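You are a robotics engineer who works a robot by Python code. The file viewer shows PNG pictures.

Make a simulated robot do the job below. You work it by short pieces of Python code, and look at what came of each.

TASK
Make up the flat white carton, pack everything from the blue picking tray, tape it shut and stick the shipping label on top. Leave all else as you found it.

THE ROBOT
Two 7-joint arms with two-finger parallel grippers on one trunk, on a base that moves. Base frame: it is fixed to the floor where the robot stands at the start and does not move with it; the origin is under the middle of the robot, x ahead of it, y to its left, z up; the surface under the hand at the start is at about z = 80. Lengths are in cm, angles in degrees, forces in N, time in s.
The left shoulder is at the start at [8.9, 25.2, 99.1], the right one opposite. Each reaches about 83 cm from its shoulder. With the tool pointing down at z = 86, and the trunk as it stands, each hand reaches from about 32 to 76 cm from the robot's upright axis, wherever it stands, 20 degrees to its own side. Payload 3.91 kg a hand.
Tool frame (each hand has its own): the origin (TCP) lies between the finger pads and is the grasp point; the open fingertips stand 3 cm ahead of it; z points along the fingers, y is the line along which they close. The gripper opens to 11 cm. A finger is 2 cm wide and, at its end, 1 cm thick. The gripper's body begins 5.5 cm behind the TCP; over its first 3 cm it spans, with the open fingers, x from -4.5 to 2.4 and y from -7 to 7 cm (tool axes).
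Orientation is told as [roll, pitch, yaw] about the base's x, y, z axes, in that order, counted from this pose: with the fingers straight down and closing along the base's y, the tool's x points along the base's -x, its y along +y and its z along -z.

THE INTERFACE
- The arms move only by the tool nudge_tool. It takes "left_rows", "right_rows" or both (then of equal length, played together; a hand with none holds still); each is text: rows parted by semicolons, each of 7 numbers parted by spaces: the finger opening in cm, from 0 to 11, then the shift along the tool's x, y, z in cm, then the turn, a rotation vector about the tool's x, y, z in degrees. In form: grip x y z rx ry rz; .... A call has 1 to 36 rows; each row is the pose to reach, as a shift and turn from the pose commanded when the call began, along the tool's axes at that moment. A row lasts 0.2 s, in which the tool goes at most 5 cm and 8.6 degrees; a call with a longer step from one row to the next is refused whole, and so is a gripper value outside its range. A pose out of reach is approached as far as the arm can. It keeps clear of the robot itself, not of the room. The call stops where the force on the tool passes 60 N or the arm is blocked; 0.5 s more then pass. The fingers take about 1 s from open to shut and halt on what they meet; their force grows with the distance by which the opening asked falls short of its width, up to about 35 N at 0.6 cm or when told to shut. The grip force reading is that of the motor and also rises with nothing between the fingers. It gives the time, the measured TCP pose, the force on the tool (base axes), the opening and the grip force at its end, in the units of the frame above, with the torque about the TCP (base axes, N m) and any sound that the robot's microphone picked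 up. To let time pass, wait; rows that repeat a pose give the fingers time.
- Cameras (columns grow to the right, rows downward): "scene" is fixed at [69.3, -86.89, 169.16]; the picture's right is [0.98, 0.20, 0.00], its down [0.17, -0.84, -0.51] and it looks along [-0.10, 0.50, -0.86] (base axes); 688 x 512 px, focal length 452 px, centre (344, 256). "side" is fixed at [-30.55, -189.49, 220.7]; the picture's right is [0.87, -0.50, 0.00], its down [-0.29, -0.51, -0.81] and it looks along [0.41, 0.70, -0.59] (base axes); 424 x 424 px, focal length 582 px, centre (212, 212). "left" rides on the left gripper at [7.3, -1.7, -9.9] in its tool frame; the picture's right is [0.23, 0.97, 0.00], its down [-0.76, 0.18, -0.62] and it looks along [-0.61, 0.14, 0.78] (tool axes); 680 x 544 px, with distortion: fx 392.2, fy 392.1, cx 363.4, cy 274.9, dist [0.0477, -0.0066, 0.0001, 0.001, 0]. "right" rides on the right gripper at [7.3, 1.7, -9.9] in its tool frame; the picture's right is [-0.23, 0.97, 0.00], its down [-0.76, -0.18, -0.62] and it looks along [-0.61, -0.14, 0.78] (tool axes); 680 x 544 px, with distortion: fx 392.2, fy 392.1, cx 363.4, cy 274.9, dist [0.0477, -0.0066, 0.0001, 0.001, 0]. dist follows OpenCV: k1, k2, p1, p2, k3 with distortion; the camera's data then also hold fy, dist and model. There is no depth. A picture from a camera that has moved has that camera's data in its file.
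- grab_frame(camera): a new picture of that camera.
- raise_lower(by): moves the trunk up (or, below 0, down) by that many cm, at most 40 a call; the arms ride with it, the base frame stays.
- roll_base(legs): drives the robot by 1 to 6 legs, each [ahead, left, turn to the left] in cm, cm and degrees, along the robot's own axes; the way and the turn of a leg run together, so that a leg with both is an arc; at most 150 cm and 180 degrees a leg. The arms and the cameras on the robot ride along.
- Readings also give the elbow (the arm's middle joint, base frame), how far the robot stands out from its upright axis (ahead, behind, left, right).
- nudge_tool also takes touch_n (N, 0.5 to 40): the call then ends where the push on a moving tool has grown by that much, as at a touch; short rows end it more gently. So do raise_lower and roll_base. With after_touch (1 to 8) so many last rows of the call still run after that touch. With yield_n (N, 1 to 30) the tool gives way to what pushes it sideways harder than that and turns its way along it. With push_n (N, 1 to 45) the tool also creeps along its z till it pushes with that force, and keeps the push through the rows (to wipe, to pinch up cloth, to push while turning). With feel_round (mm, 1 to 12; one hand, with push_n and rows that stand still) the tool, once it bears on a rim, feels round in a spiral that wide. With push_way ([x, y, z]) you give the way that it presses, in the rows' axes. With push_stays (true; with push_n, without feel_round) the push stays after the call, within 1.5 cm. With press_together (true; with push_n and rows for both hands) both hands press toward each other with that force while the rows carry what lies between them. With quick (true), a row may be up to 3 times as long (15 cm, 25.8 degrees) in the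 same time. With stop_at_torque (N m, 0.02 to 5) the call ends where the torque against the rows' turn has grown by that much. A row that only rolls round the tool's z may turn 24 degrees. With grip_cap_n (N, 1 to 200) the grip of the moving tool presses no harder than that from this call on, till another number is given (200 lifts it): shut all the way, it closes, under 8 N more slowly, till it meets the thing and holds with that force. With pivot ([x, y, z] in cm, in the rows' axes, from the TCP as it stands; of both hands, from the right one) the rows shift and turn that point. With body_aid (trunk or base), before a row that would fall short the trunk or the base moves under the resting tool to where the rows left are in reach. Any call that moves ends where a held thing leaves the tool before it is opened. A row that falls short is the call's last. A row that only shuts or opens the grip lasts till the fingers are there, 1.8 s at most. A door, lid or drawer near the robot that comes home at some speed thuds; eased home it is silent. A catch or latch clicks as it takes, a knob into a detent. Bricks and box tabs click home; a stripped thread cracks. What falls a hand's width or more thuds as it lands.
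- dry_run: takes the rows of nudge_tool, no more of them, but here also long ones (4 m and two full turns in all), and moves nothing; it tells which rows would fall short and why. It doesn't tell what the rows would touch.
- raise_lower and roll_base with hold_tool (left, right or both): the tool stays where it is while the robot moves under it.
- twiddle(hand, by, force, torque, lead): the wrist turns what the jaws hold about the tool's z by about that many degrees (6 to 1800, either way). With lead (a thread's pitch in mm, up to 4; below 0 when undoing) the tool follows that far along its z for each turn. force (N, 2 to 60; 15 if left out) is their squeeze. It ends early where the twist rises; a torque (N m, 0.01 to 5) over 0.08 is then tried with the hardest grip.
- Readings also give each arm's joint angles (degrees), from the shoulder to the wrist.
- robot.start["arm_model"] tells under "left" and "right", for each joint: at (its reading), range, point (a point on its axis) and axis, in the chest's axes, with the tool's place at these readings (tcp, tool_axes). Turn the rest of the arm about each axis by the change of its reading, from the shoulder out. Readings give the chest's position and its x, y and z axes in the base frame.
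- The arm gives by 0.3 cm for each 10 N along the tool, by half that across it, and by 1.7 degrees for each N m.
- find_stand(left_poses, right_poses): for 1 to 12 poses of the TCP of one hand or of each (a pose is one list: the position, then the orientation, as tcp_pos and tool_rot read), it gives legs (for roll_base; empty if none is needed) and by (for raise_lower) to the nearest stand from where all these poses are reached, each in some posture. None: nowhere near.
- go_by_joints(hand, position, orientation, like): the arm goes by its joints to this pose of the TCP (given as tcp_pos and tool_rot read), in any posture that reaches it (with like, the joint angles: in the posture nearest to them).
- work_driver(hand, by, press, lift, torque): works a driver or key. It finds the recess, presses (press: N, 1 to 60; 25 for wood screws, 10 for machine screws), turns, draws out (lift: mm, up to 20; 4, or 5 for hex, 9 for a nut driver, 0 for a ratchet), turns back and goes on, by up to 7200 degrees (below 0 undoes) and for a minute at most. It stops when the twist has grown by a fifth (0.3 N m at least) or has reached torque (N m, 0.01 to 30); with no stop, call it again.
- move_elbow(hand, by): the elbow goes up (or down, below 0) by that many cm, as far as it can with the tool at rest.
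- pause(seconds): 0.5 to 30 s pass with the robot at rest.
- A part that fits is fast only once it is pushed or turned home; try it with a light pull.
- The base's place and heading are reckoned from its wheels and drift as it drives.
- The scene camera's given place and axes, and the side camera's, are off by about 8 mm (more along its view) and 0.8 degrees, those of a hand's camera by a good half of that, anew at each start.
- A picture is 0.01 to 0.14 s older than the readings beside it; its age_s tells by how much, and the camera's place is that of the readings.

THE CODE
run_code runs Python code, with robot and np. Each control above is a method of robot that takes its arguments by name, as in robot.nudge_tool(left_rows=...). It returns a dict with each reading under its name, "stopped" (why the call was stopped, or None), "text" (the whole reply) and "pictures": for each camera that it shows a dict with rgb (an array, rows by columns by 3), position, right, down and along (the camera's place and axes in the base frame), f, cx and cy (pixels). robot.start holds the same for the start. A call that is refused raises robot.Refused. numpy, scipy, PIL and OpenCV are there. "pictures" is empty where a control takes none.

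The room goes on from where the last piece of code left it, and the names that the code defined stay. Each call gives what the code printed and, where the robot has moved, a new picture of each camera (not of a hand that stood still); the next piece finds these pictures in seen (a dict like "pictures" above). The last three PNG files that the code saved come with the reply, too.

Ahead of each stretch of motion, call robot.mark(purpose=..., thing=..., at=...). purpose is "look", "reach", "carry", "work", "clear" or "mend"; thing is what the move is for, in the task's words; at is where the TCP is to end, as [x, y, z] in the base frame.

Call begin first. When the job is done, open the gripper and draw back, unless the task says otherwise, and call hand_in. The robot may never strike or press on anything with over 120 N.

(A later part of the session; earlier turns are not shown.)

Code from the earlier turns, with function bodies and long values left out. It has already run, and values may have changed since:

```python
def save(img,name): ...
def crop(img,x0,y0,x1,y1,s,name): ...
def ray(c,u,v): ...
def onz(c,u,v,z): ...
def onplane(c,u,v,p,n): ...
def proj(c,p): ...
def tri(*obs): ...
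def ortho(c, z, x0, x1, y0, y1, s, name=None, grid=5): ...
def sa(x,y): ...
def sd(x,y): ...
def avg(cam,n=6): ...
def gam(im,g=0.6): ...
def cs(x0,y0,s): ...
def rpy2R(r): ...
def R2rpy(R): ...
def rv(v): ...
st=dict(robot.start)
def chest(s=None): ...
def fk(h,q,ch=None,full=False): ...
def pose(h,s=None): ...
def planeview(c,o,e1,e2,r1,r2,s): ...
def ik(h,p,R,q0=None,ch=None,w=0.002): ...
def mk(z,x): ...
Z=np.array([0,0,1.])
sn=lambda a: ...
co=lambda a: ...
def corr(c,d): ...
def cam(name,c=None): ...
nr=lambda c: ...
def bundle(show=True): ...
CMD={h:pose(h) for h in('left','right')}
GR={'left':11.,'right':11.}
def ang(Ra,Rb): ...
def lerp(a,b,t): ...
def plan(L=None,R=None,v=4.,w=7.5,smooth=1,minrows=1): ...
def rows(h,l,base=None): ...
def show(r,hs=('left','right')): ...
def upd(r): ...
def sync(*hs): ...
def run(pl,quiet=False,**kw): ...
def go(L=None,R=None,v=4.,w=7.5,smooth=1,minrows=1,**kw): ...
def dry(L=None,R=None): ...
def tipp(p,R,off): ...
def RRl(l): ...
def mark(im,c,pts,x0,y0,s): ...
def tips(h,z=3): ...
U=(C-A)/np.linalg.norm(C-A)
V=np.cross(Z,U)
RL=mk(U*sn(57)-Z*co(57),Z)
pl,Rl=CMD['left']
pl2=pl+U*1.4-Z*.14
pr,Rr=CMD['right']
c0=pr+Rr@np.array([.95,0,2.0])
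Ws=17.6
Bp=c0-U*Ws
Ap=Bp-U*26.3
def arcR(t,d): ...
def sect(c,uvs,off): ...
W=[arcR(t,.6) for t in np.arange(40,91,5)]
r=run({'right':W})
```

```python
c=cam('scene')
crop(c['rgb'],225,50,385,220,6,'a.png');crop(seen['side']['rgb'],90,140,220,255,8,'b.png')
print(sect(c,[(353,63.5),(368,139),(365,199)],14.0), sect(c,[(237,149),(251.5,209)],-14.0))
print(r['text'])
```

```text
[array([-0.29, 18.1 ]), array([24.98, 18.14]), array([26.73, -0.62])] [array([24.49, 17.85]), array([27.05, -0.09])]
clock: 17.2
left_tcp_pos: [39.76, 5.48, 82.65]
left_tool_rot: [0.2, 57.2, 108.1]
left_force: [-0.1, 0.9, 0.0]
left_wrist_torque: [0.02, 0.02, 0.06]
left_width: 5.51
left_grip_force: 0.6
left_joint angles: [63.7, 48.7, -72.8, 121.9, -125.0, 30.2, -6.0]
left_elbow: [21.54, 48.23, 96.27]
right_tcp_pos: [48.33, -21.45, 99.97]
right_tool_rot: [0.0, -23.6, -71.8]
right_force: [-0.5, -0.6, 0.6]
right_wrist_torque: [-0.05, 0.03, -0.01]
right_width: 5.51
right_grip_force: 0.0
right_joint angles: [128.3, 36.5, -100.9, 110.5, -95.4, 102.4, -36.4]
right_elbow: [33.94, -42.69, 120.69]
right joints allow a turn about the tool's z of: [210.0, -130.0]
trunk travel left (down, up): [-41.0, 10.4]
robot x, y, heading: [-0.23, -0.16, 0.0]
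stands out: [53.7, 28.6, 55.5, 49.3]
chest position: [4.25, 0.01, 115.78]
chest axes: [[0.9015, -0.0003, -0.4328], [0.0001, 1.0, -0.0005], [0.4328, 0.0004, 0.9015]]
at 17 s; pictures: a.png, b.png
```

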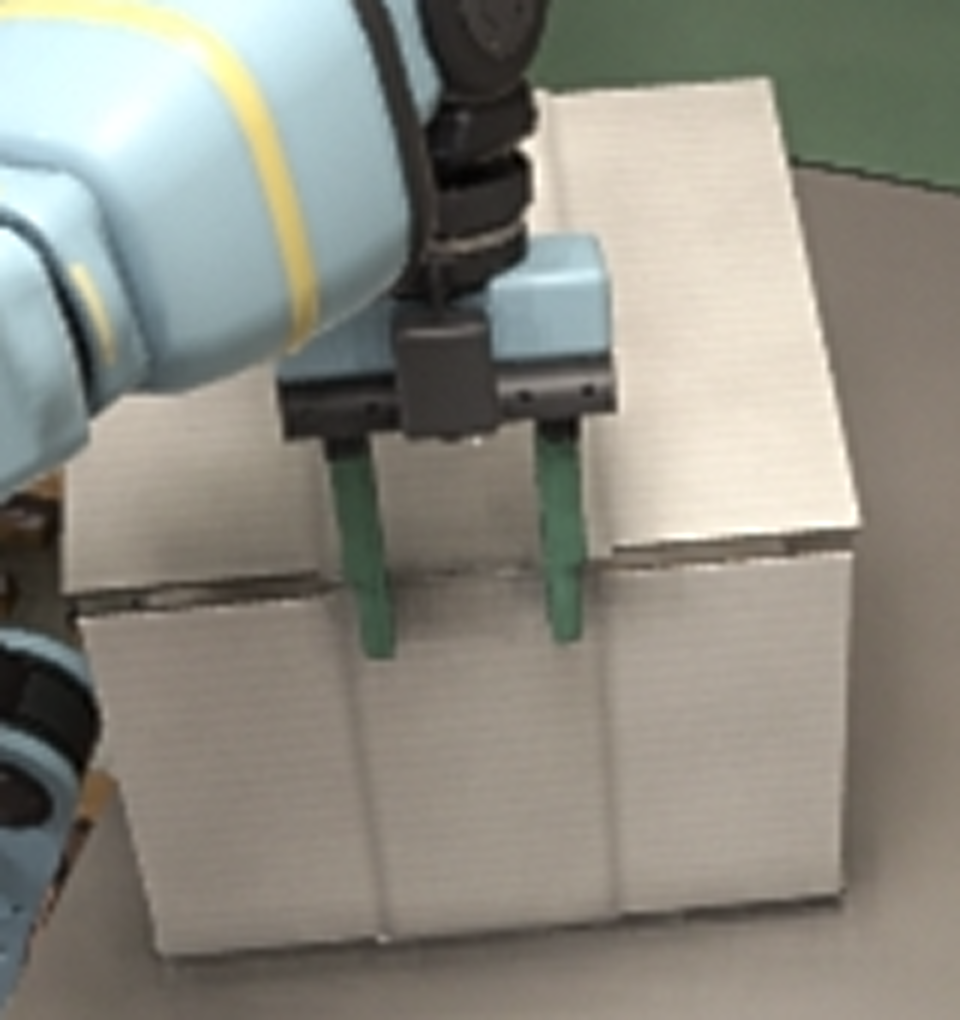

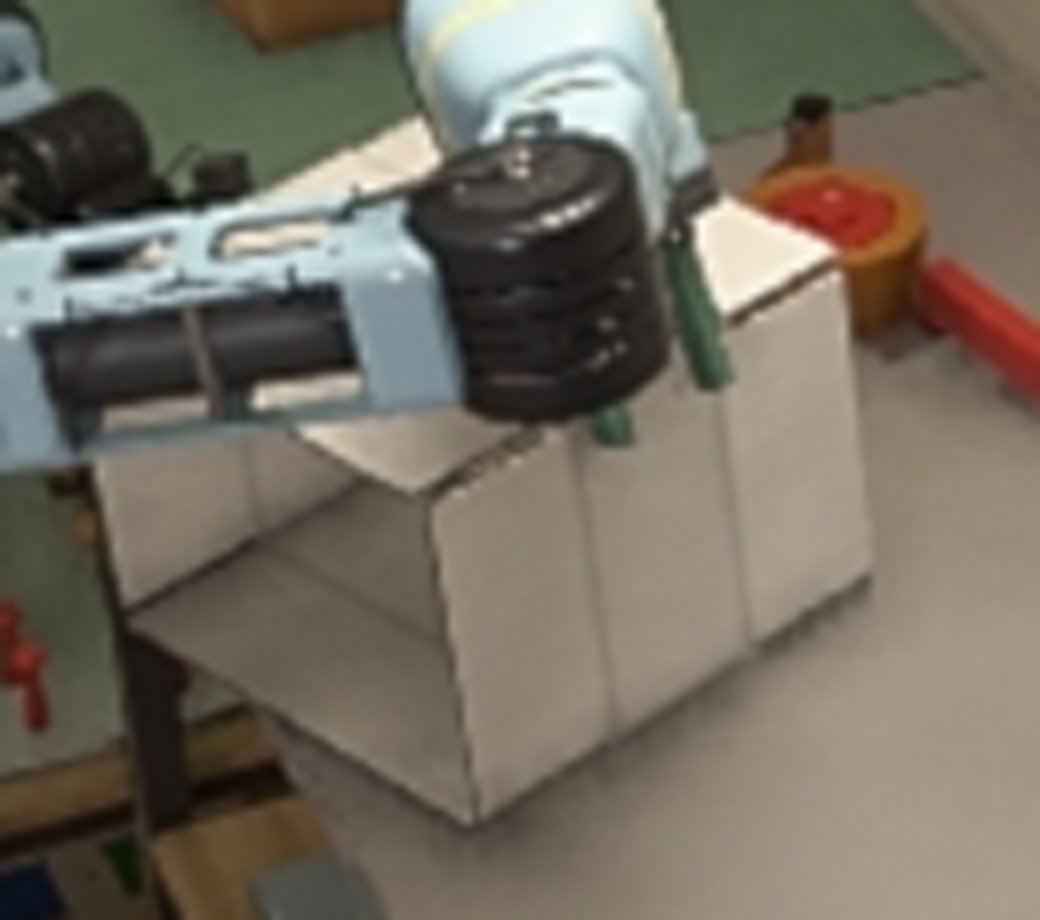

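```python
pr,Rr=CMD['right']
robot.mark(purpose='clear',thing='flat white carton',at=list(pr+U*7))
r=go(R=[(pr+U*7,RRl(12),5.5)],v=1.2)
c=cam('scene');crop(c['rgb'],225,50,385,220,6,'a.png')
```

```text
t 18.8 stopped: None
  right [50.48, -28.17, 100.01] [0.0, -11.5, -71.8] F [-0.5, -1.4, 0.2] T [-0.04, -0.03, -0.01] w 5.51 gf 0.3 q [126, 49, -98, 106, -92, 96, -52]
  | right joints allow a turn about the tool's z of: [220.0, -120.0]
at 19 s; pictures: scene, right, side, a.png
```

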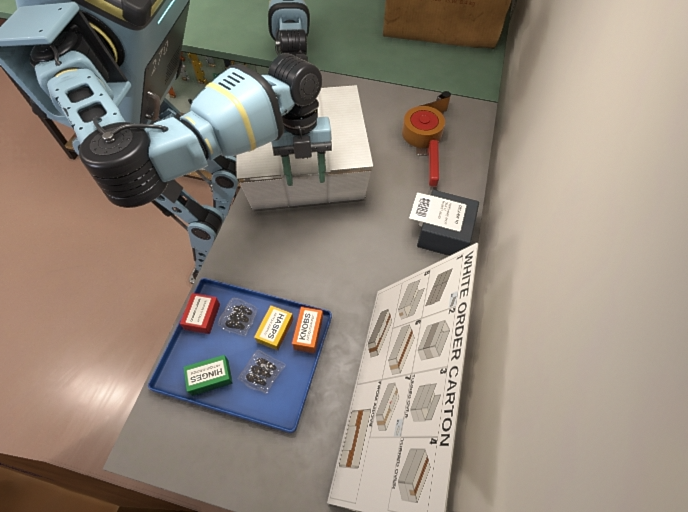

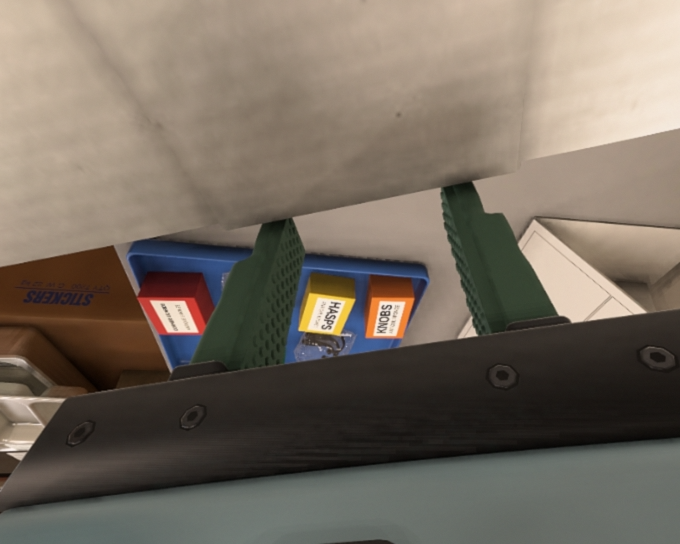

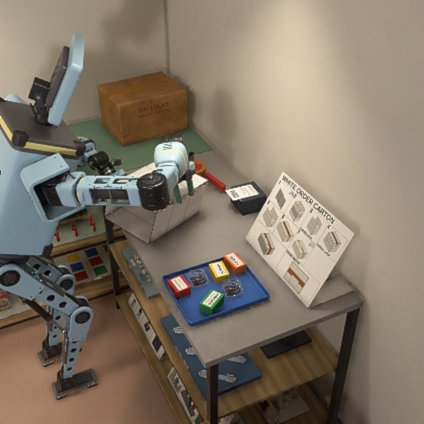

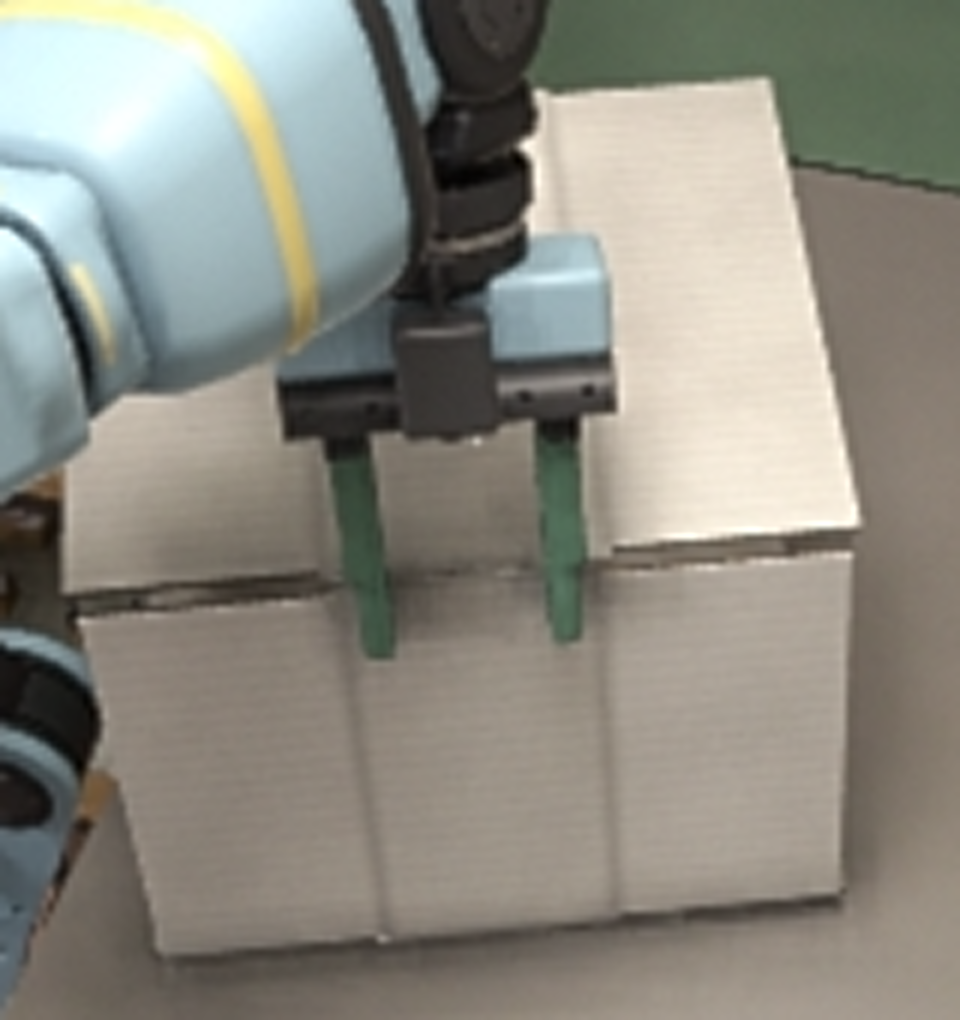

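```python
def fresh(n): 
    return cam(n,robot.grab_frame(camera=n)['pictures'][n])
r=robot.pause(seconds=1.0);upd(r);show(r)
c=fresh('scene')
print(sect(c,[(357.5,86),(373,166),(365,199)],14.0), sect(c,[(238.5,179),(251.5,209)],-14.0))
```

```text
t 19.8 stopped: None
  left [39.56, 5.41, 82.62] [0.1, 57.2, 108.0] F [0.8, 1.2, 0.1] T [-0.01, 0.02, 0.03] w 5.51 gf 0.5 q [64, 49, -73, 122, -125, 30, -6]
  right [50.51, -28.21, 100.03] [0.0, -11.6, -71.8] F [-0.2, -1.1, -0.1] T [0.01, -0.02, -0.01] w 5.51 gf 0.0 q [126, 49, -98, 106, -92, 96, -52]
[array([ 7.95, 18.15]), array([32.32, 17.77]), array([26.73, -0.62])] [array([31.37, 16.24]), array([27.05, -0.09])]
at 20 s; pictures: scene, side
```

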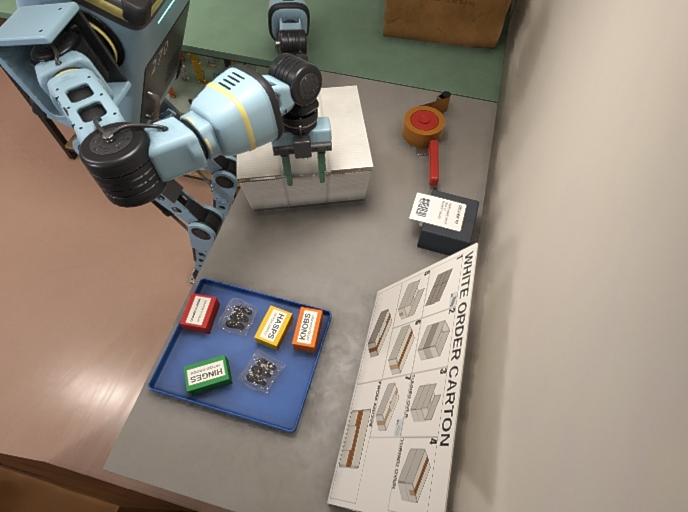

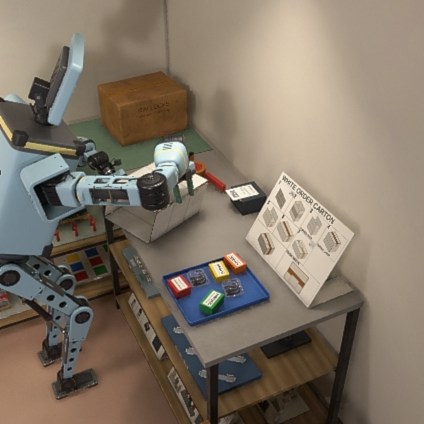

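```python
B2=Ap+U*26.9;B2[2]=80.2
def arc2(t,l,zc=0.8):
    c=B2+17.7*(U*co(t)+Z*sn(t));R=RRl(l);return (tipp(c,R,[.95,0,zc]),R,5.5)
W1=[arc2(76,12,1.8),arc2(80,13,1.2),arc2(86,16),arc2(93,20),arc2(100,24),arc2(106,27)]
W2=[arc2(t,min(32,27+(t-106)*.3)) for t in (111,116,121,126,131,136,140)]
pl,Rl=CMD['left']
WL=[(pl,Rl,5.5)]*6+[(pl-U*d+Z*z,Rl,5.5) for d,z in((2,.3),(4.5,.7),(7,1.2),(9,1.7),(10.5,2.2),(11.5,2.6),(12,3))]
r=dry(WL,W1+W2)
q=None
for p,R,g in (W1+W2)[::3]: q,e=ik('right',p,R,q);print(np.round(q),round(e,2))
if 'every row is in reach' in r['text']:
    robot.mark(purpose='work',thing='flat white carton',at=list(W2[-1][0]))
    r=run({'left':WL,'right':W1+W2})
```

```text
every row is in reach
[126.  48. -98. 107. -93.  96. -50.] 0.0
[ 126.   39. -100.  110.  -95.  100.  -38.] 0.0
[ 126.   27. -102.  110.  -97.  105.  -27.] 0.0
[ 124.   19. -104.  108.  -97.  107.  -21.] 0.0
[ 120.   13. -105.  105.  -99.  106.  -17.] 0.0
t 22.8 stopped: None
  left [36.09, 16.7, 85.54] [0.1, 57.2, 108.0] F [0.4, -0.5, 0.3] T [-0.02, -0.03, 0.0] w 5.51 gf 0.0 q [66, 73, -76, 131, -95, 20, -33]
  right [44.54, -9.98, 92.94] [-0.2, -31.7, -71.5] F [0.9, 0.5, 1.4] T [-0.03, 0.0, 0.02] w 5.51 gf 0.0 q [126, 12, -111, 106, -94, 100, -17]
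  | left joints allow a turn about the tool's z of: [140.0, -200.0] / right joints allow a turn about the tool's z of: [190.0, -150.0]
at 23 s; pictures: scene, right, left, side
```

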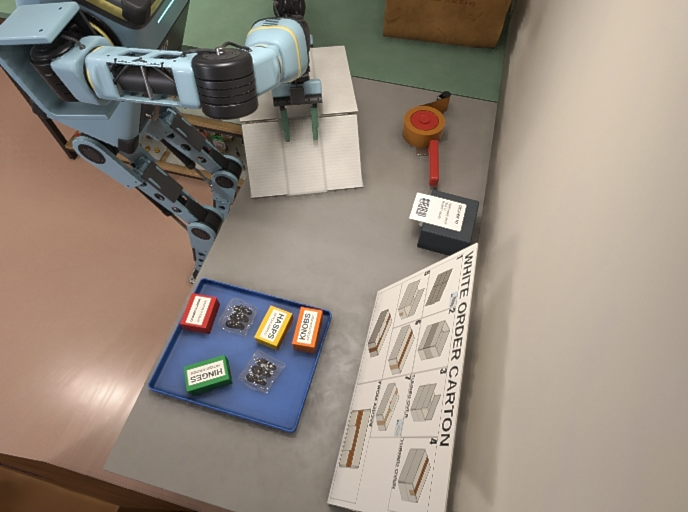

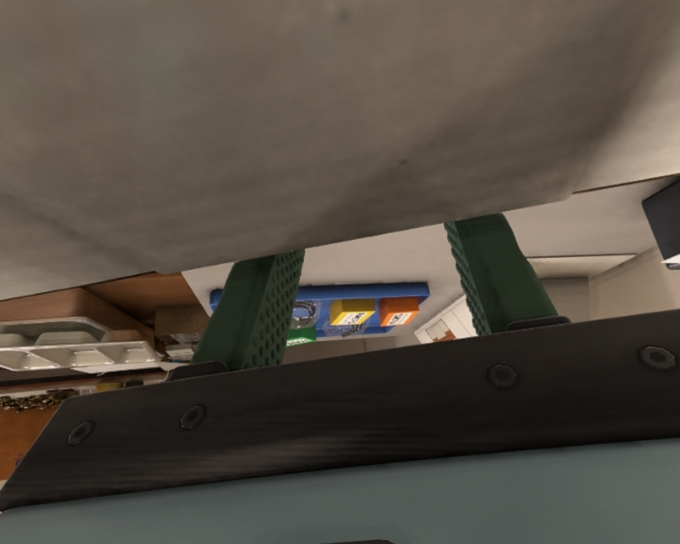

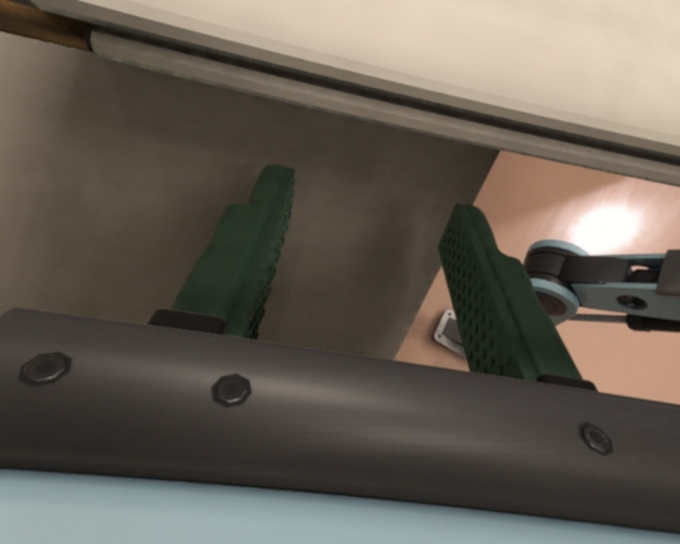

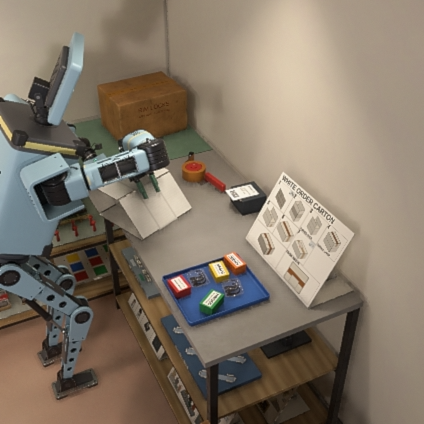

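```python
c=cam('scene');b1=onz(c,362,185.5,80.3);b0=onz(c,250,197,80.3);Bm=(b0+b1)/2;print(b0,b1,(Bm-Ap)@U,(Bm-Ap)@V,(b1-b0)/np.linalg.norm(b1-b0),V)
B2=Ap+U*((Bm-Ap)@U);B2[2]=80.2
pr,Rr=CMD['right'];cc=pr+Rr@np.array([.95,0,0.5]);print('theta',np.degrees(np.arctan2(cc[2]-80.2,(cc-B2)@U)),np.linalg.norm(cc-B2))
W=[arc2(t,l,.5) for t,l in((126,31),(121,30),(116,28),(111,26),(106,24),(101,22),(96,20),(91,18),(86,16))]
r=run({'right':W})
```

```text
[ 34.2 -23.7  80.3] [ 60.63 -14.56  80.3 ] 23.38811174552523 -0.27216392253512045 [0.95 0.33 0.  ] [ 0.95  0.31 -0.  ]
theta 131.26475025810407 15.474549334353293
  [right off by [-0.01 -0.45  0.11], 0.6 deg]
t 25.0 stopped: None
  right [48.29, -21.4, 98.71] [0.0, -15.6, -71.5] F [0.8, -0.3, 0.7] T [0.0, 0.0, 0.02] w 5.51 gf 0.0 q [135, 38, -110, 111, -88, 90, -39]
  | right joints allow a turn about the tool's z of: [210.0, -130.0]
at 25 s; pictures: scene, right, side
```

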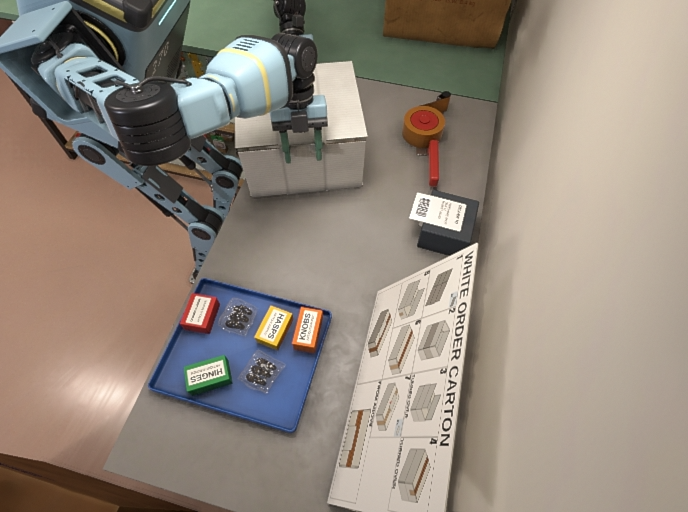

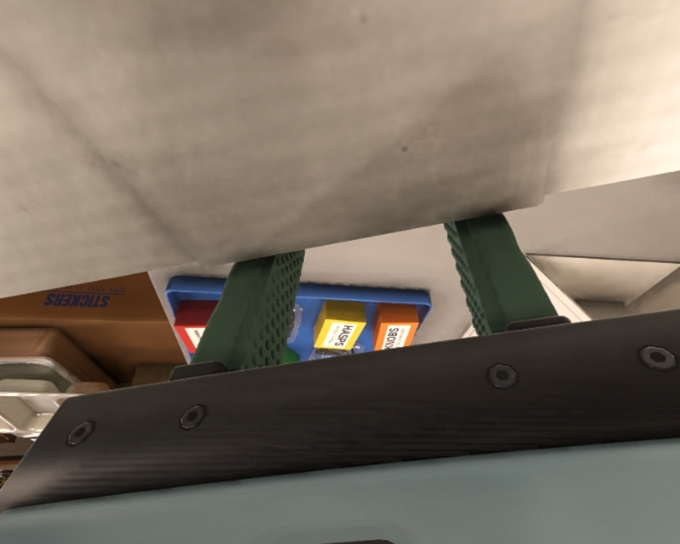

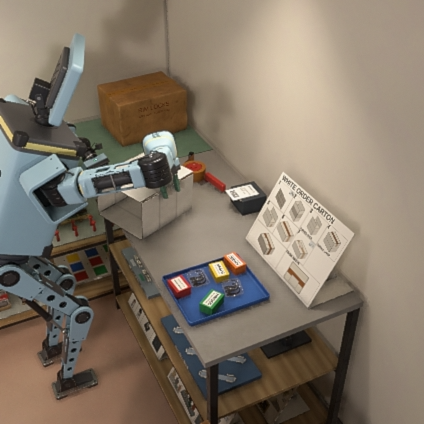

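```python
W=[arc2(t,l,.5) for t,l in((82,15),(78,14),(74,13),(70,12),(66,11),(62,10))]
r=run({'right':W})
c=cam('scene',r['pictures']['scene']);crop(c['rgb'],225,50,385,220,6,'a.png')
```

```text
t 26.7 stopped: None
  right [50.61, -27.91, 96.53] [0.1, -9.6, -71.4] F [0.4, -0.3, 0.2] T [-0.03, 0.01, 0.01] w 5.51 gf 0.0 q [132, 48, -110, 106, -89, 85, -52]
  | right joints allow a turn about the tool's z of: [220.0, -120.0]
Traceback (most recent call last):
  File "code21", line 4, in <module>
    c=cam('scene',r['pictures']['scene']);crop(c['rgb'],225,50,385,220,6,'a.png')
                  ~~~~~~~~~~~~~^^^^^^^^^
KeyError: 'scene'
at 27 s; pictures: scene, right, side
```

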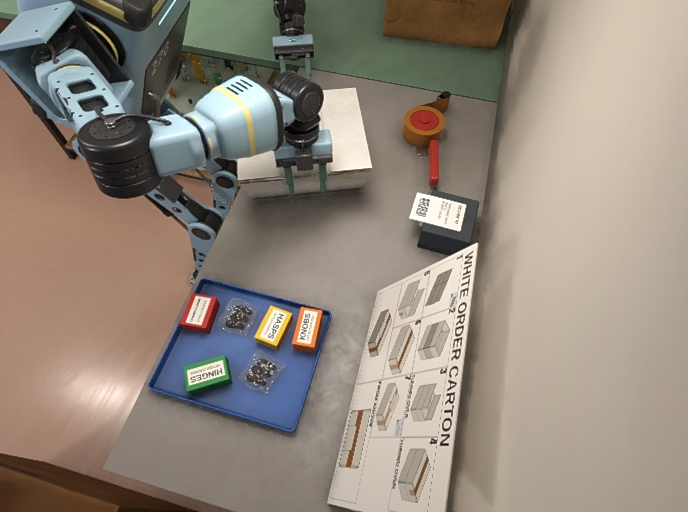

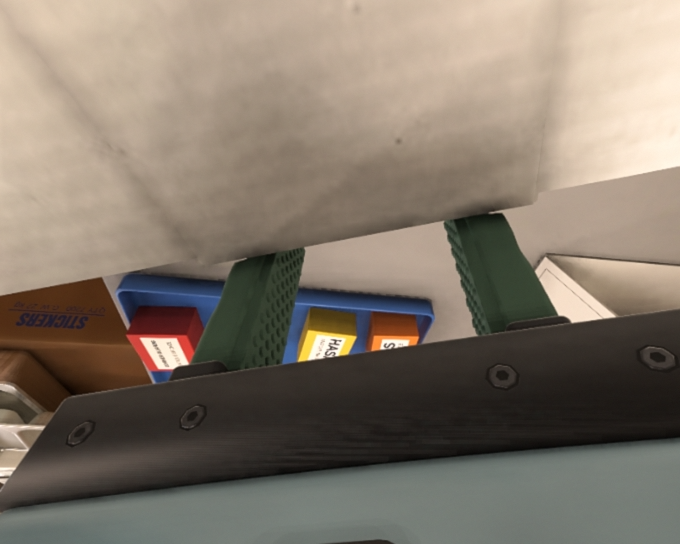

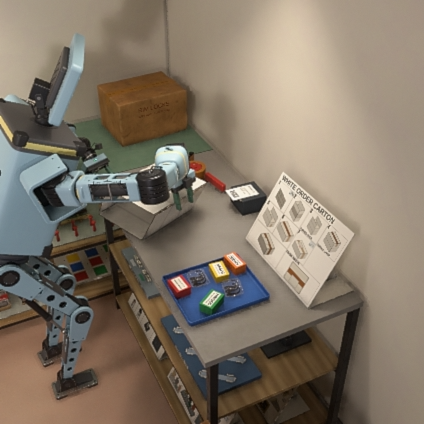

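```python
c=cam('scene');b1=onz(c,362,185.5,80.3);b0=onz(c,250,197,80.3)
def RLl(l): return mk(U*sn(l)-Z*co(l),Z if l>5 else U)
RU=lambda f: rv(U*f)
print('sign',RU(-90)@(-Z),V)
sgU=1 if (RU(90)@(-Z))@V>0 else -1
uB=(B2-Ap)@U;uA=uB-26.3
def W3(u,v,z): q=Ap+U*u+V*v;q[2]=80+z;return q
pr,Rr=CMD['right'];t0=pr+Rr@np.array([.95,3.25,3]);print('far tip',(t0-Ap)@U,(t0-Ap)@V,t0[2]-80)
def rp(t,rho,v,f,l,g):
    R=RU(sgU*f)@RRl(l);return (tipp(W3(uB+rho*co(t),v,.2+rho*sn(t)),R,[.95,g/2+.5,3]),R,g)
def re(t,l):
    p,R,g=arc2(t,l,.5);return (p,R,g)
Rw=[re(68,6),re(75,0),re(81,-7),rp(84,15.1,3.1,0,-14,5.5),rp(84,15.1,3.0,22,-24,6.4),rp(84,15.1,2.9,45,-34,7.3),rp(84,15.1,2.8,68,-44,8.2),rp(84,15.1,2.7,90,-52,9)]
RLp=RU(sgU*90)@RLl(62)
pLp=tipp(W3(uA-.4,2.7,10.3),RLp,[.95,0,3])
pl,Rl=CMD['left']
Lw=[(pl+(pLp-U*4-pl)*s+Z*h,RU(sgU*f)@RLl(57+f/18),5.5+3.5*f/90) for s,h,f in((.3,3,20),(.6,2.5,48),(.85,1,72),(1,0,90))]+[(pLp-U*1.5,RLp,9)]+[(pLp,RLp,9)]*3
r=dry(Lw,Rw)
for h,W in(('left',Lw),('right',Rw)):
    q=None
    for p,R,g in W: q,e=ik(h,p,R,q);pts=fk(h,q,full=True)[2];print(h,p,np.round(q),round(e,2),pts[3],pts[5])
```

```text
sign [-0.95 -0.31  0.  ] [ 0.95  0.31 -0.  ]
far tip 32.13187885100282 3.249999999999993 13.366153011072498
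every row is in reach
left [36.91 15.86 90.01] [  54.   73.  -60.  140. -132.   23.  -12.] 0.0 [ 13.21  56.31 104.83] [28.65 30.13 99.44]
left [37.9  14.95 90.92] [  29.   64.  -39.  142. -163.   25.  -20.] 0.0 [ 9.37 54.28 98.6 ] [26.04 28.33 97.34]
left [38.72 14.2  90.59] [  13.   49.  -26.  138. -163.   17.  -56.] 0.0 [ 3.9  49.52 91.93] [25.25 27.28 93.44]
left [39.22 13.75 90.3 ] [  12.   45.  -26.  133. -163.    5.  -77.] 0.0 [ 2.7  47.69 90.26] [25.54 26.93 90.3 ]
left [39.99 11.37 90.3 ] [  15.   40.  -29.  132. -163.    9.  -79.] 0.0 [ 3.78 45.55 88.32] [26.31 24.55 90.3 ]
left [40.46  9.94 90.3 ] [  17.   37.  -30.  131. -163.   11.  -81.] 0.0 [ 4.39 44.15 87.25] [26.78 23.13 90.3 ]
left [40.46  9.94 90.3 ] [  17.   37.  -30.  131. -163.   11.  -81.] 0.0 [ 4.38 44.15 87.25] [26.78 23.13 90.3 ]
left [40.46  9.94 90.3 ] [  17.   37.  -30.  131. -163.   11.  -81.] 0.0 [ 4.38 44.15 87.25] [26.78 23.13 90.3 ]
right [ 50.01 -26.19  97.21] [ 132.   48. -109.  106.  -86.   85.  -51.] 0.0 [ 30.   -47.9  120.58] [ 49.39 -24.3  116.11]
right [ 49.39 -24.3   97.8 ] [ 131.   48. -106.  106.  -82.   83.  -52.] 0.0 [ 29.96 -48.02 120.32] [ 49.39 -24.3  116.8 ]
right [ 48.84 -22.63  98.06] [ 130.   49. -104.  106.  -77.   80.  -53.] 0.0 [ 29.77 -48.35 119.69] [ 49.56 -24.83 116.92]
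right [ 48.53 -22.16  97.9 ] [ 127.   51. -102.  105.  -72.   77.  -57.] 0.0 [ 29.13 -49.18 118.69] [ 49.96 -26.52 116.34]
right [ 47.56 -22.93  96.01] [ 121.   66. -101.  118.  -80.   53.  -65.] 0.0 [ 22.49 -54.38 115.6 ] [ 43.78 -32.3  112.11]
right [ 47.58 -23.33  93.67] [107.  74. -99. 120. -72.  26. -96.] 0.0 [ 17.74 -56.51 112.51] [ 40.29 -36.88 104.81]
right [ 48.72 -23.27  91.51] [  62.   70.  -59.  110.  -32.   26. -162.] 0.0 [ 15.57 -55.68 104.64] [ 40.77 -39.75  96.64]
right [ 50.6  -22.85  90.22] [  35.   36.   -9.   95.  -57.   60. -171.] 0.0 [ 13.54 -44.53  88.42] [ 44.12 -40.71  90.22]
at 27 s; pictures: scene, side
```

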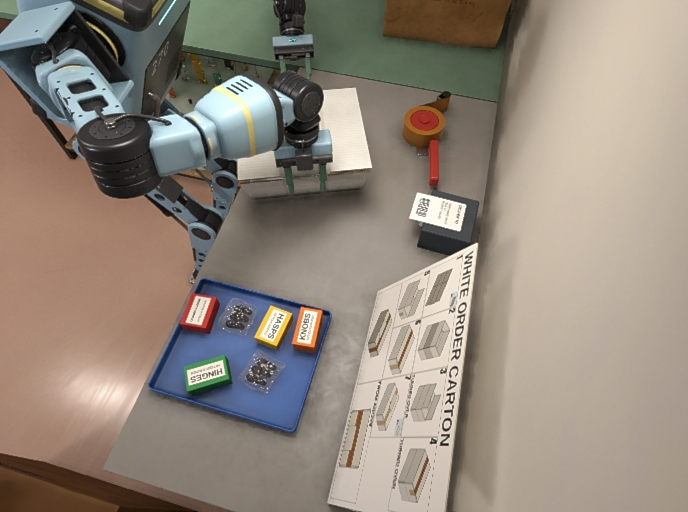

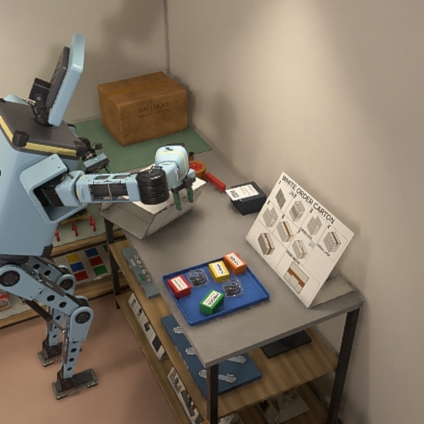

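```python
Rw=[re(68,6),re(75,0),re(81,-7),rp(84,15.1,3.1,0,-14,5.5),rp(84,15.1,3.1,15,-23,6.4),rp(84,15.1,3.1,30,-32,7.3),rp(84,15.1,3.1,45,-41,8.2),rp(84,15.1,3.1,60,-48,9)]
RLp=RU(sgU*60)@RLl(50)
pLp=tipp(W3(uA-.3,.6,10.9),RLp,[.95,0,3])
Lw=[(pl+(pLp-U*3-pl)*s+Z*h,RU(sgU*f)@RLl(57-7*f/60),5.5+3.5*f/60) for s,h,f in((.3,1.5,15),(.6,1.5,32),(.85,.7,48),(1,0,60))]+[(pLp-U*1.2,RLp,9)]+[(pLp,RLp,9)]*3
r=dry(Lw,Rw)
robot.mark(purpose='reach',thing='flat white carton',at=list(Rw[-1][0]))
r=go(Lw,Rw,v=2.5,w=6.5);print(st['left_elbow'],st['right_elbow'])
```

```text
left hand would fall short: row 2, 3, 4, 5, 6, 7, 8 (row 2: joint 4 at its end (1 is at the shoulder); short by 0.7 cm and 5.0 degrees; the last pose is in reach with the trunk moved by 5.0 cm; with body_aid the robot looks for a place from which the rows are in reach)
  [left off by [-1.47  5.35 -1.36], 33.5 deg]
  [right off by [ 0.74 -1.01  6.24], 75.3 deg]
t 28.1 stopped: None
  left [36.63, 14.23, 90.14] [-40.5, 46.2, 76.5] F [0.1, 0.0, -0.6] T [-0.02, 0.02, -0.04] w 7.39 gf 0.2 q [58, 69, -65, 144, -152, 33, 1]
  right [49.29, -24.44, 97.78] [-0.1, 0.2, -71.7] F [-0.2, -0.4, 1.3] T [0.01, 0.03, -0.01] w 5.51 gf 0.1 q [131, 48, -106, 106, -81, 83, -53]
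  | left hand out of reach, approached as far as the arm can: row 5 (row 5: joint 4 at its end (1 is at the shoulder); short by 0.7 cm and 5.0 degrees) / left joints allow a turn about the tool's z of: [190.0, -240.0] / right joints allow a turn about the tool's z of: [230.0, -120.0]
[14.89, 55.36, 103.41] [29.82, -48.0, 120.22]
at 28 s; pictures: scene, right, left, side
```

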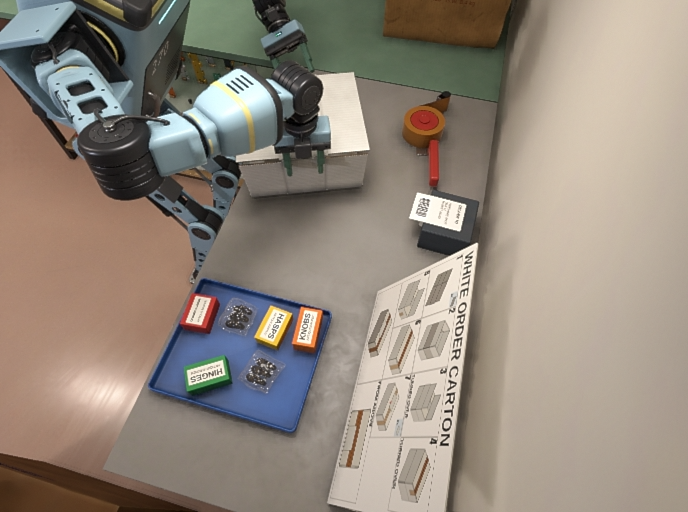

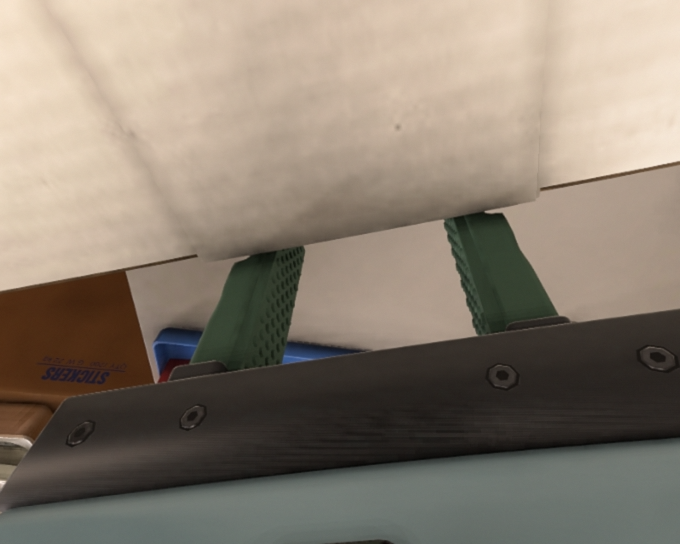

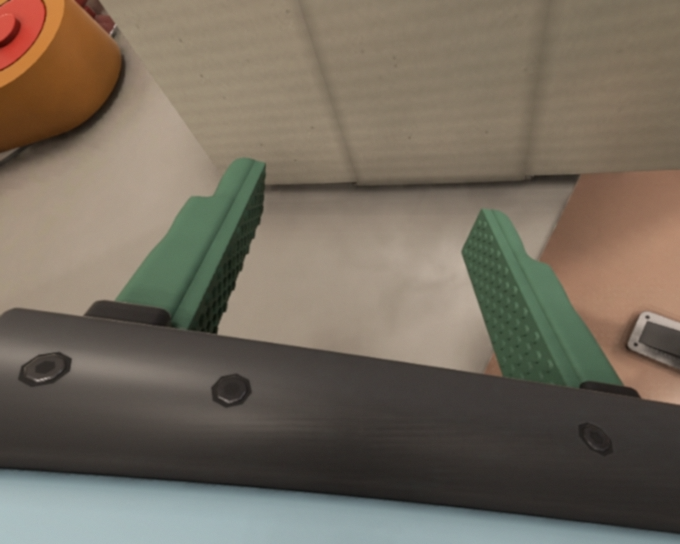

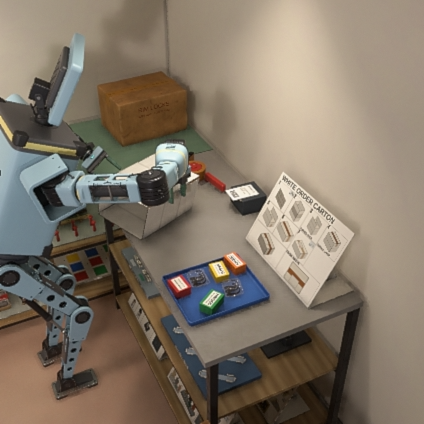

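```python
def go(L=None,R=None,v=4.,w=7.5,smooth=1,minrows=1,check=True,**kw):
    pl=plan(L,R,v,w,smooth,minrows)
    if check:
        N=len(next(iter(pl.values())));idx=np.unique(np.linspace(0,N-1,min(N,36)).round().astype(int))
        d=robot.dry_run(**{h+'_rows':rows(h,[l[i] for i in idx]) for h,l in pl.items()})
        if 'every row is in reach' not in d['text']: raise RuntimeError('DRY: '+d['text'][:700])
    return run(pl,**kw)
r=robot.raise_lower(by=5,hold_tool='both');upd(r);sync();GR['left']=7.4;GR['right']=5.5;print(st['chest position'],st['chest axes'])
RLp=RU(sgU*60)@RLl(58)
pLp=tipp(W3(uA-.3,.6,10.9),RLp,[.95,0,3])
Lw=[(pLp-U*3,RU(sgU*45)@RLl(56),8.2),(pLp-U*1.2,RLp,9)]+[(pLp,RLp,9)]*4
r=go(Lw,Rw[2:],v=2.5,w=6.5);print(st['left_elbow'],st['right_elbow'])
```

```text
[2.35, -0.08, 120.97] [[0.9452, 0.0, -0.3265], [0.0, 1.0, 0.0001], [0.3265, -0.0001, 0.9452]]
  [right off by [ 0.07 -0.22  0.24], 0.3 deg]
t 33.3 stopped: None
  left [38.45, 9.18, 91.29] [-73.1, 24.7, 53.8] F [-0.2, 0.3, -0.1] T [0.0, -0.02, 0.0] w 8.99 gf 0.0 q [12, 35, -32, 131, -161, 28, -58]
  right [48.62, -23.65, 91.78] [68.6, 21.7, -28.3] F [0.1, -0.8, 0.3] T [0.01, 0.09, -0.01] w 8.99 gf 0.0 q [65, 64, -72, 97, -29, 34, -162]
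  | left joints allow a turn about the tool's z of: [120.0, -130.0] / right joints allow a turn about the tool's z of: [360.0, -30.0]
[3.18, 42.89, 92.35] [17.04, -53.89, 109.33]
at 33 s; pictures: scene, right, left, side
```

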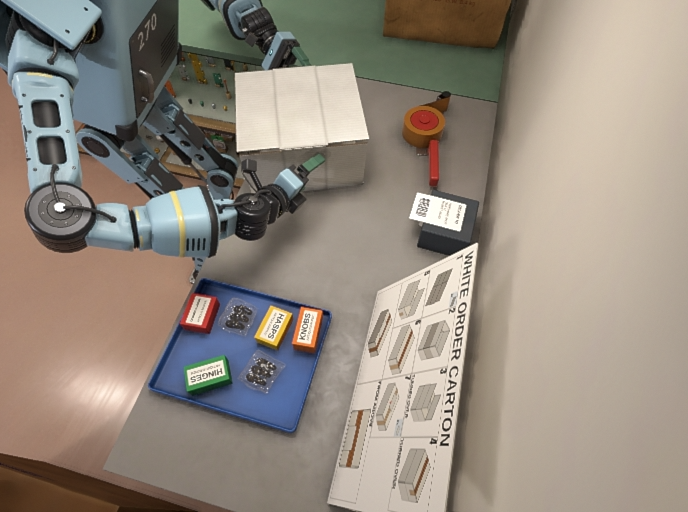

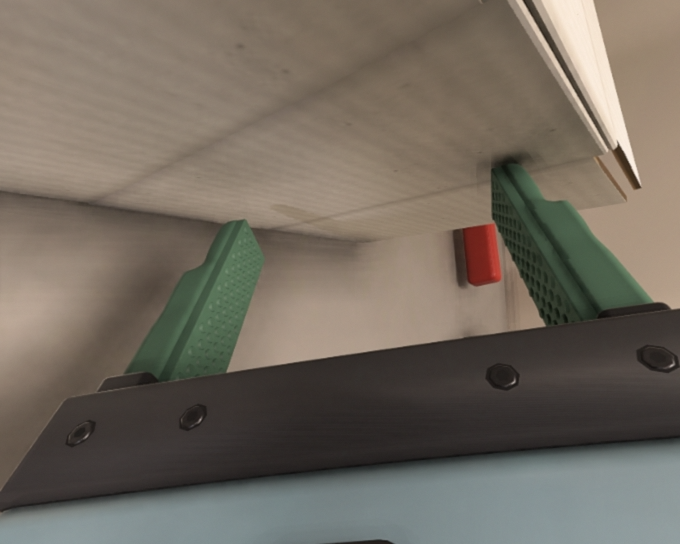

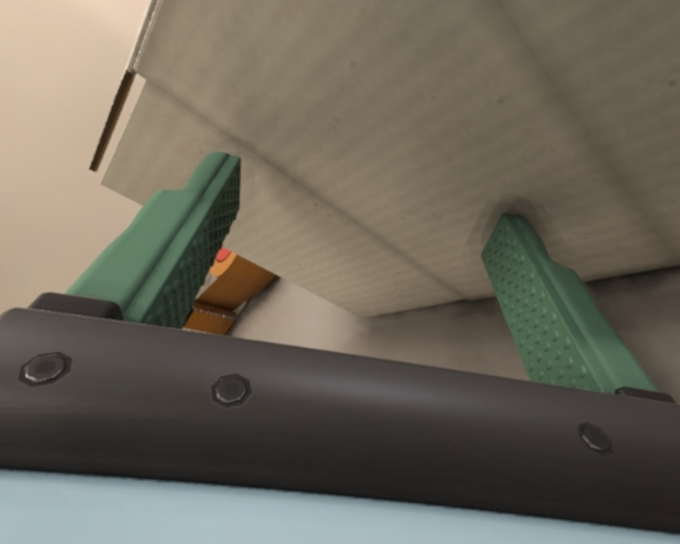

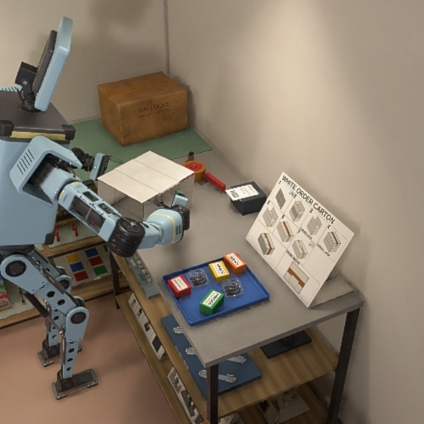

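```python
pr,Rr=CMD['right'];pl,Rl=CMD['left']
robot.mark(purpose='work',thing='flat white carton',at=list(pr-U*2.8))
r=go(L=[(pl,Rl,9),(pl+U*.3,Rl,9)],R=[(pr-U*1.9+Z*.1,Rr,9),(pr-U*2.7+Z*.1,Rr,9)],v=.5)
```

```text
[left off by [-0.03  0.63  0.1 ], 0.6 deg]
  [right off by [ 0.45 -0.86  0.1 ], 1.2 deg]
t 34.8 stopped: None
  left [38.47, 9.46, 91.39] [-73.0, 24.6, 54.2] F [-4.6, 15.3, 1.1] T [-0.05, 0.03, 0.1] w 8.99 gf 0.1 q [9, 33, -29, 131, -157, 30, -64]
  right [48.16, -21.72, 91.74] [68.3, 21.4, -29.3] F [4.4, -15.3, 0.0] T [-0.18, 0.06, -0.2] w 8.99 gf 0.2 q [63, 64, -70, 101, -34, 30, -157]
  | left joints allow a turn about the tool's z of: [120.0, -120.0] / right joints allow a turn about the tool's z of: [360.0, -30.0]
at 35 s; pictures: scene, right, side
```

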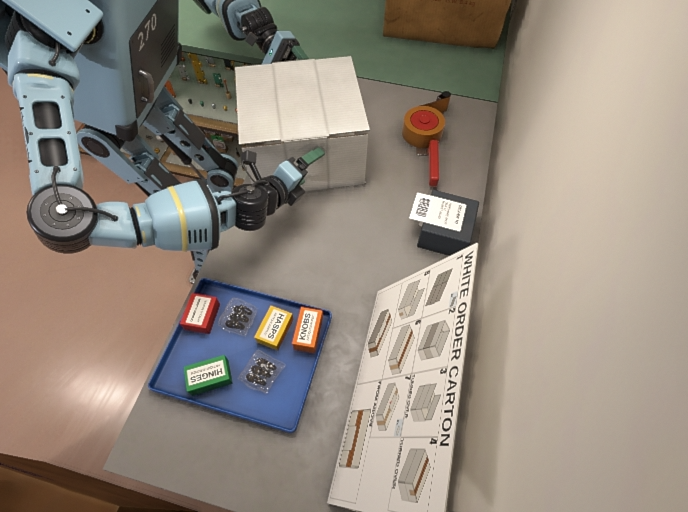

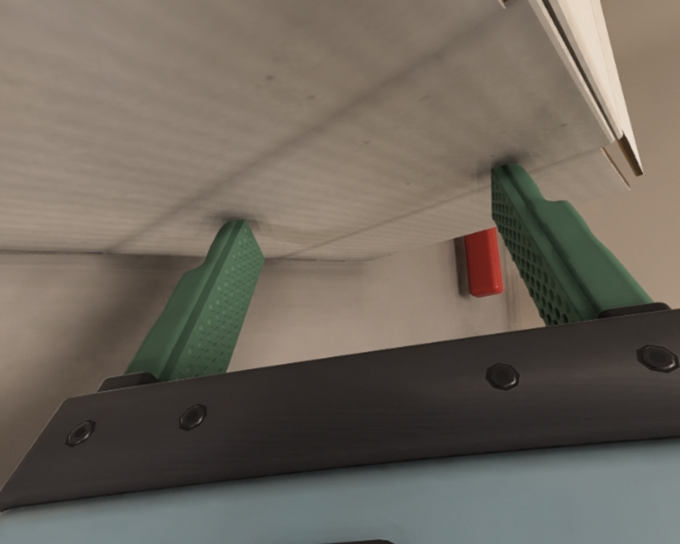

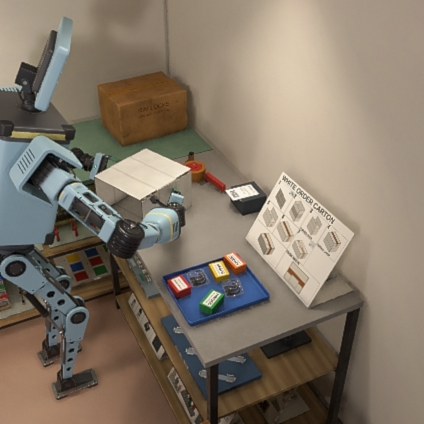

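```python
def tipmid(h,sx=.95,meas=True):
    p,R=pose(h) if meas else CMD[h];return p+R@np.array([sx,0,3])
tl,tr=tipmid('left'),tipmid('right');print(tl,tr,(tr-tl)@U,(tl-Ap)@V,(tr-Ap)@V)
cen=W3(((tl+tr)/2-Ap)@U,-.25,8.8)
base={'left':(CMD['left'][0]-U*.2,CMD['left'][1]),'right':(CMD['right'][0]+U*.3,CMD['right'][1])}
yaw0=np.degrees(np.arctan2(V[1],V[0]))
def carry(c,Rw_,g=9): return {h:(c+Rw_@(p-cen),Rw_@R,g) for h,(p,R) in base.items()}
tgt=np.array([52,-12.,0]);K=[]
for s,f,cl in((0,0,1.0),(.15,12,1.8),(.3,25,1.8),(.5,42,1.8),(.7,60,1.8),(.88,76,1.6),(1,90,1.3)):
    c=cen+(tgt-cen)*s;c[2]=80+8.8*co(f)+14*sn(f)+cl
    K.append(carry(c,rv(Z*(-yaw0*s))@RU(-sgU*f)))
robot.mark(purpose='carry',thing='flat white carton',at=list(K[-1]['right'][0]-Z*1.3))
r=go([k['left'] for k in K],[k['right'] for k in K],v=2.5,w=6)
```

```text
[40.08  6.79 90.99] [ 48.4  -18.66  91.05] 26.769681645207136 0.7886717594053336 0.8105867960738483
  [left off by [0.08 0.57 0.02], 0.7 deg]
  [right off by [ 0.06 -0.6   0.15], 0.6 deg]
t 38.7 stopped: None
  left [54.57, 4.59, 95.15] [46.6, 47.2, 127.7] F [1.1, 11.3, -0.3] T [-0.01, -0.09, -0.24] w 8.99 gf 0.1 q [68, 12, -32, 62, -86, 92, -44]
  right [54.9, -28.17, 95.73] [-40.3, 39.6, -118.7] F [0.8, -11.1, -0.6] T [-0.07, 0.07, 0.23] w 8.99 gf 0.1 q [97, 39, -94, 47, -37, 94, -73]
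  | left joints allow a turn about the tool's z of: [120.0, -210.0] / right joints allow a turn about the tool's z of: [260.0, -100.0]
at 39 s; pictures: scene, right, left, side
```

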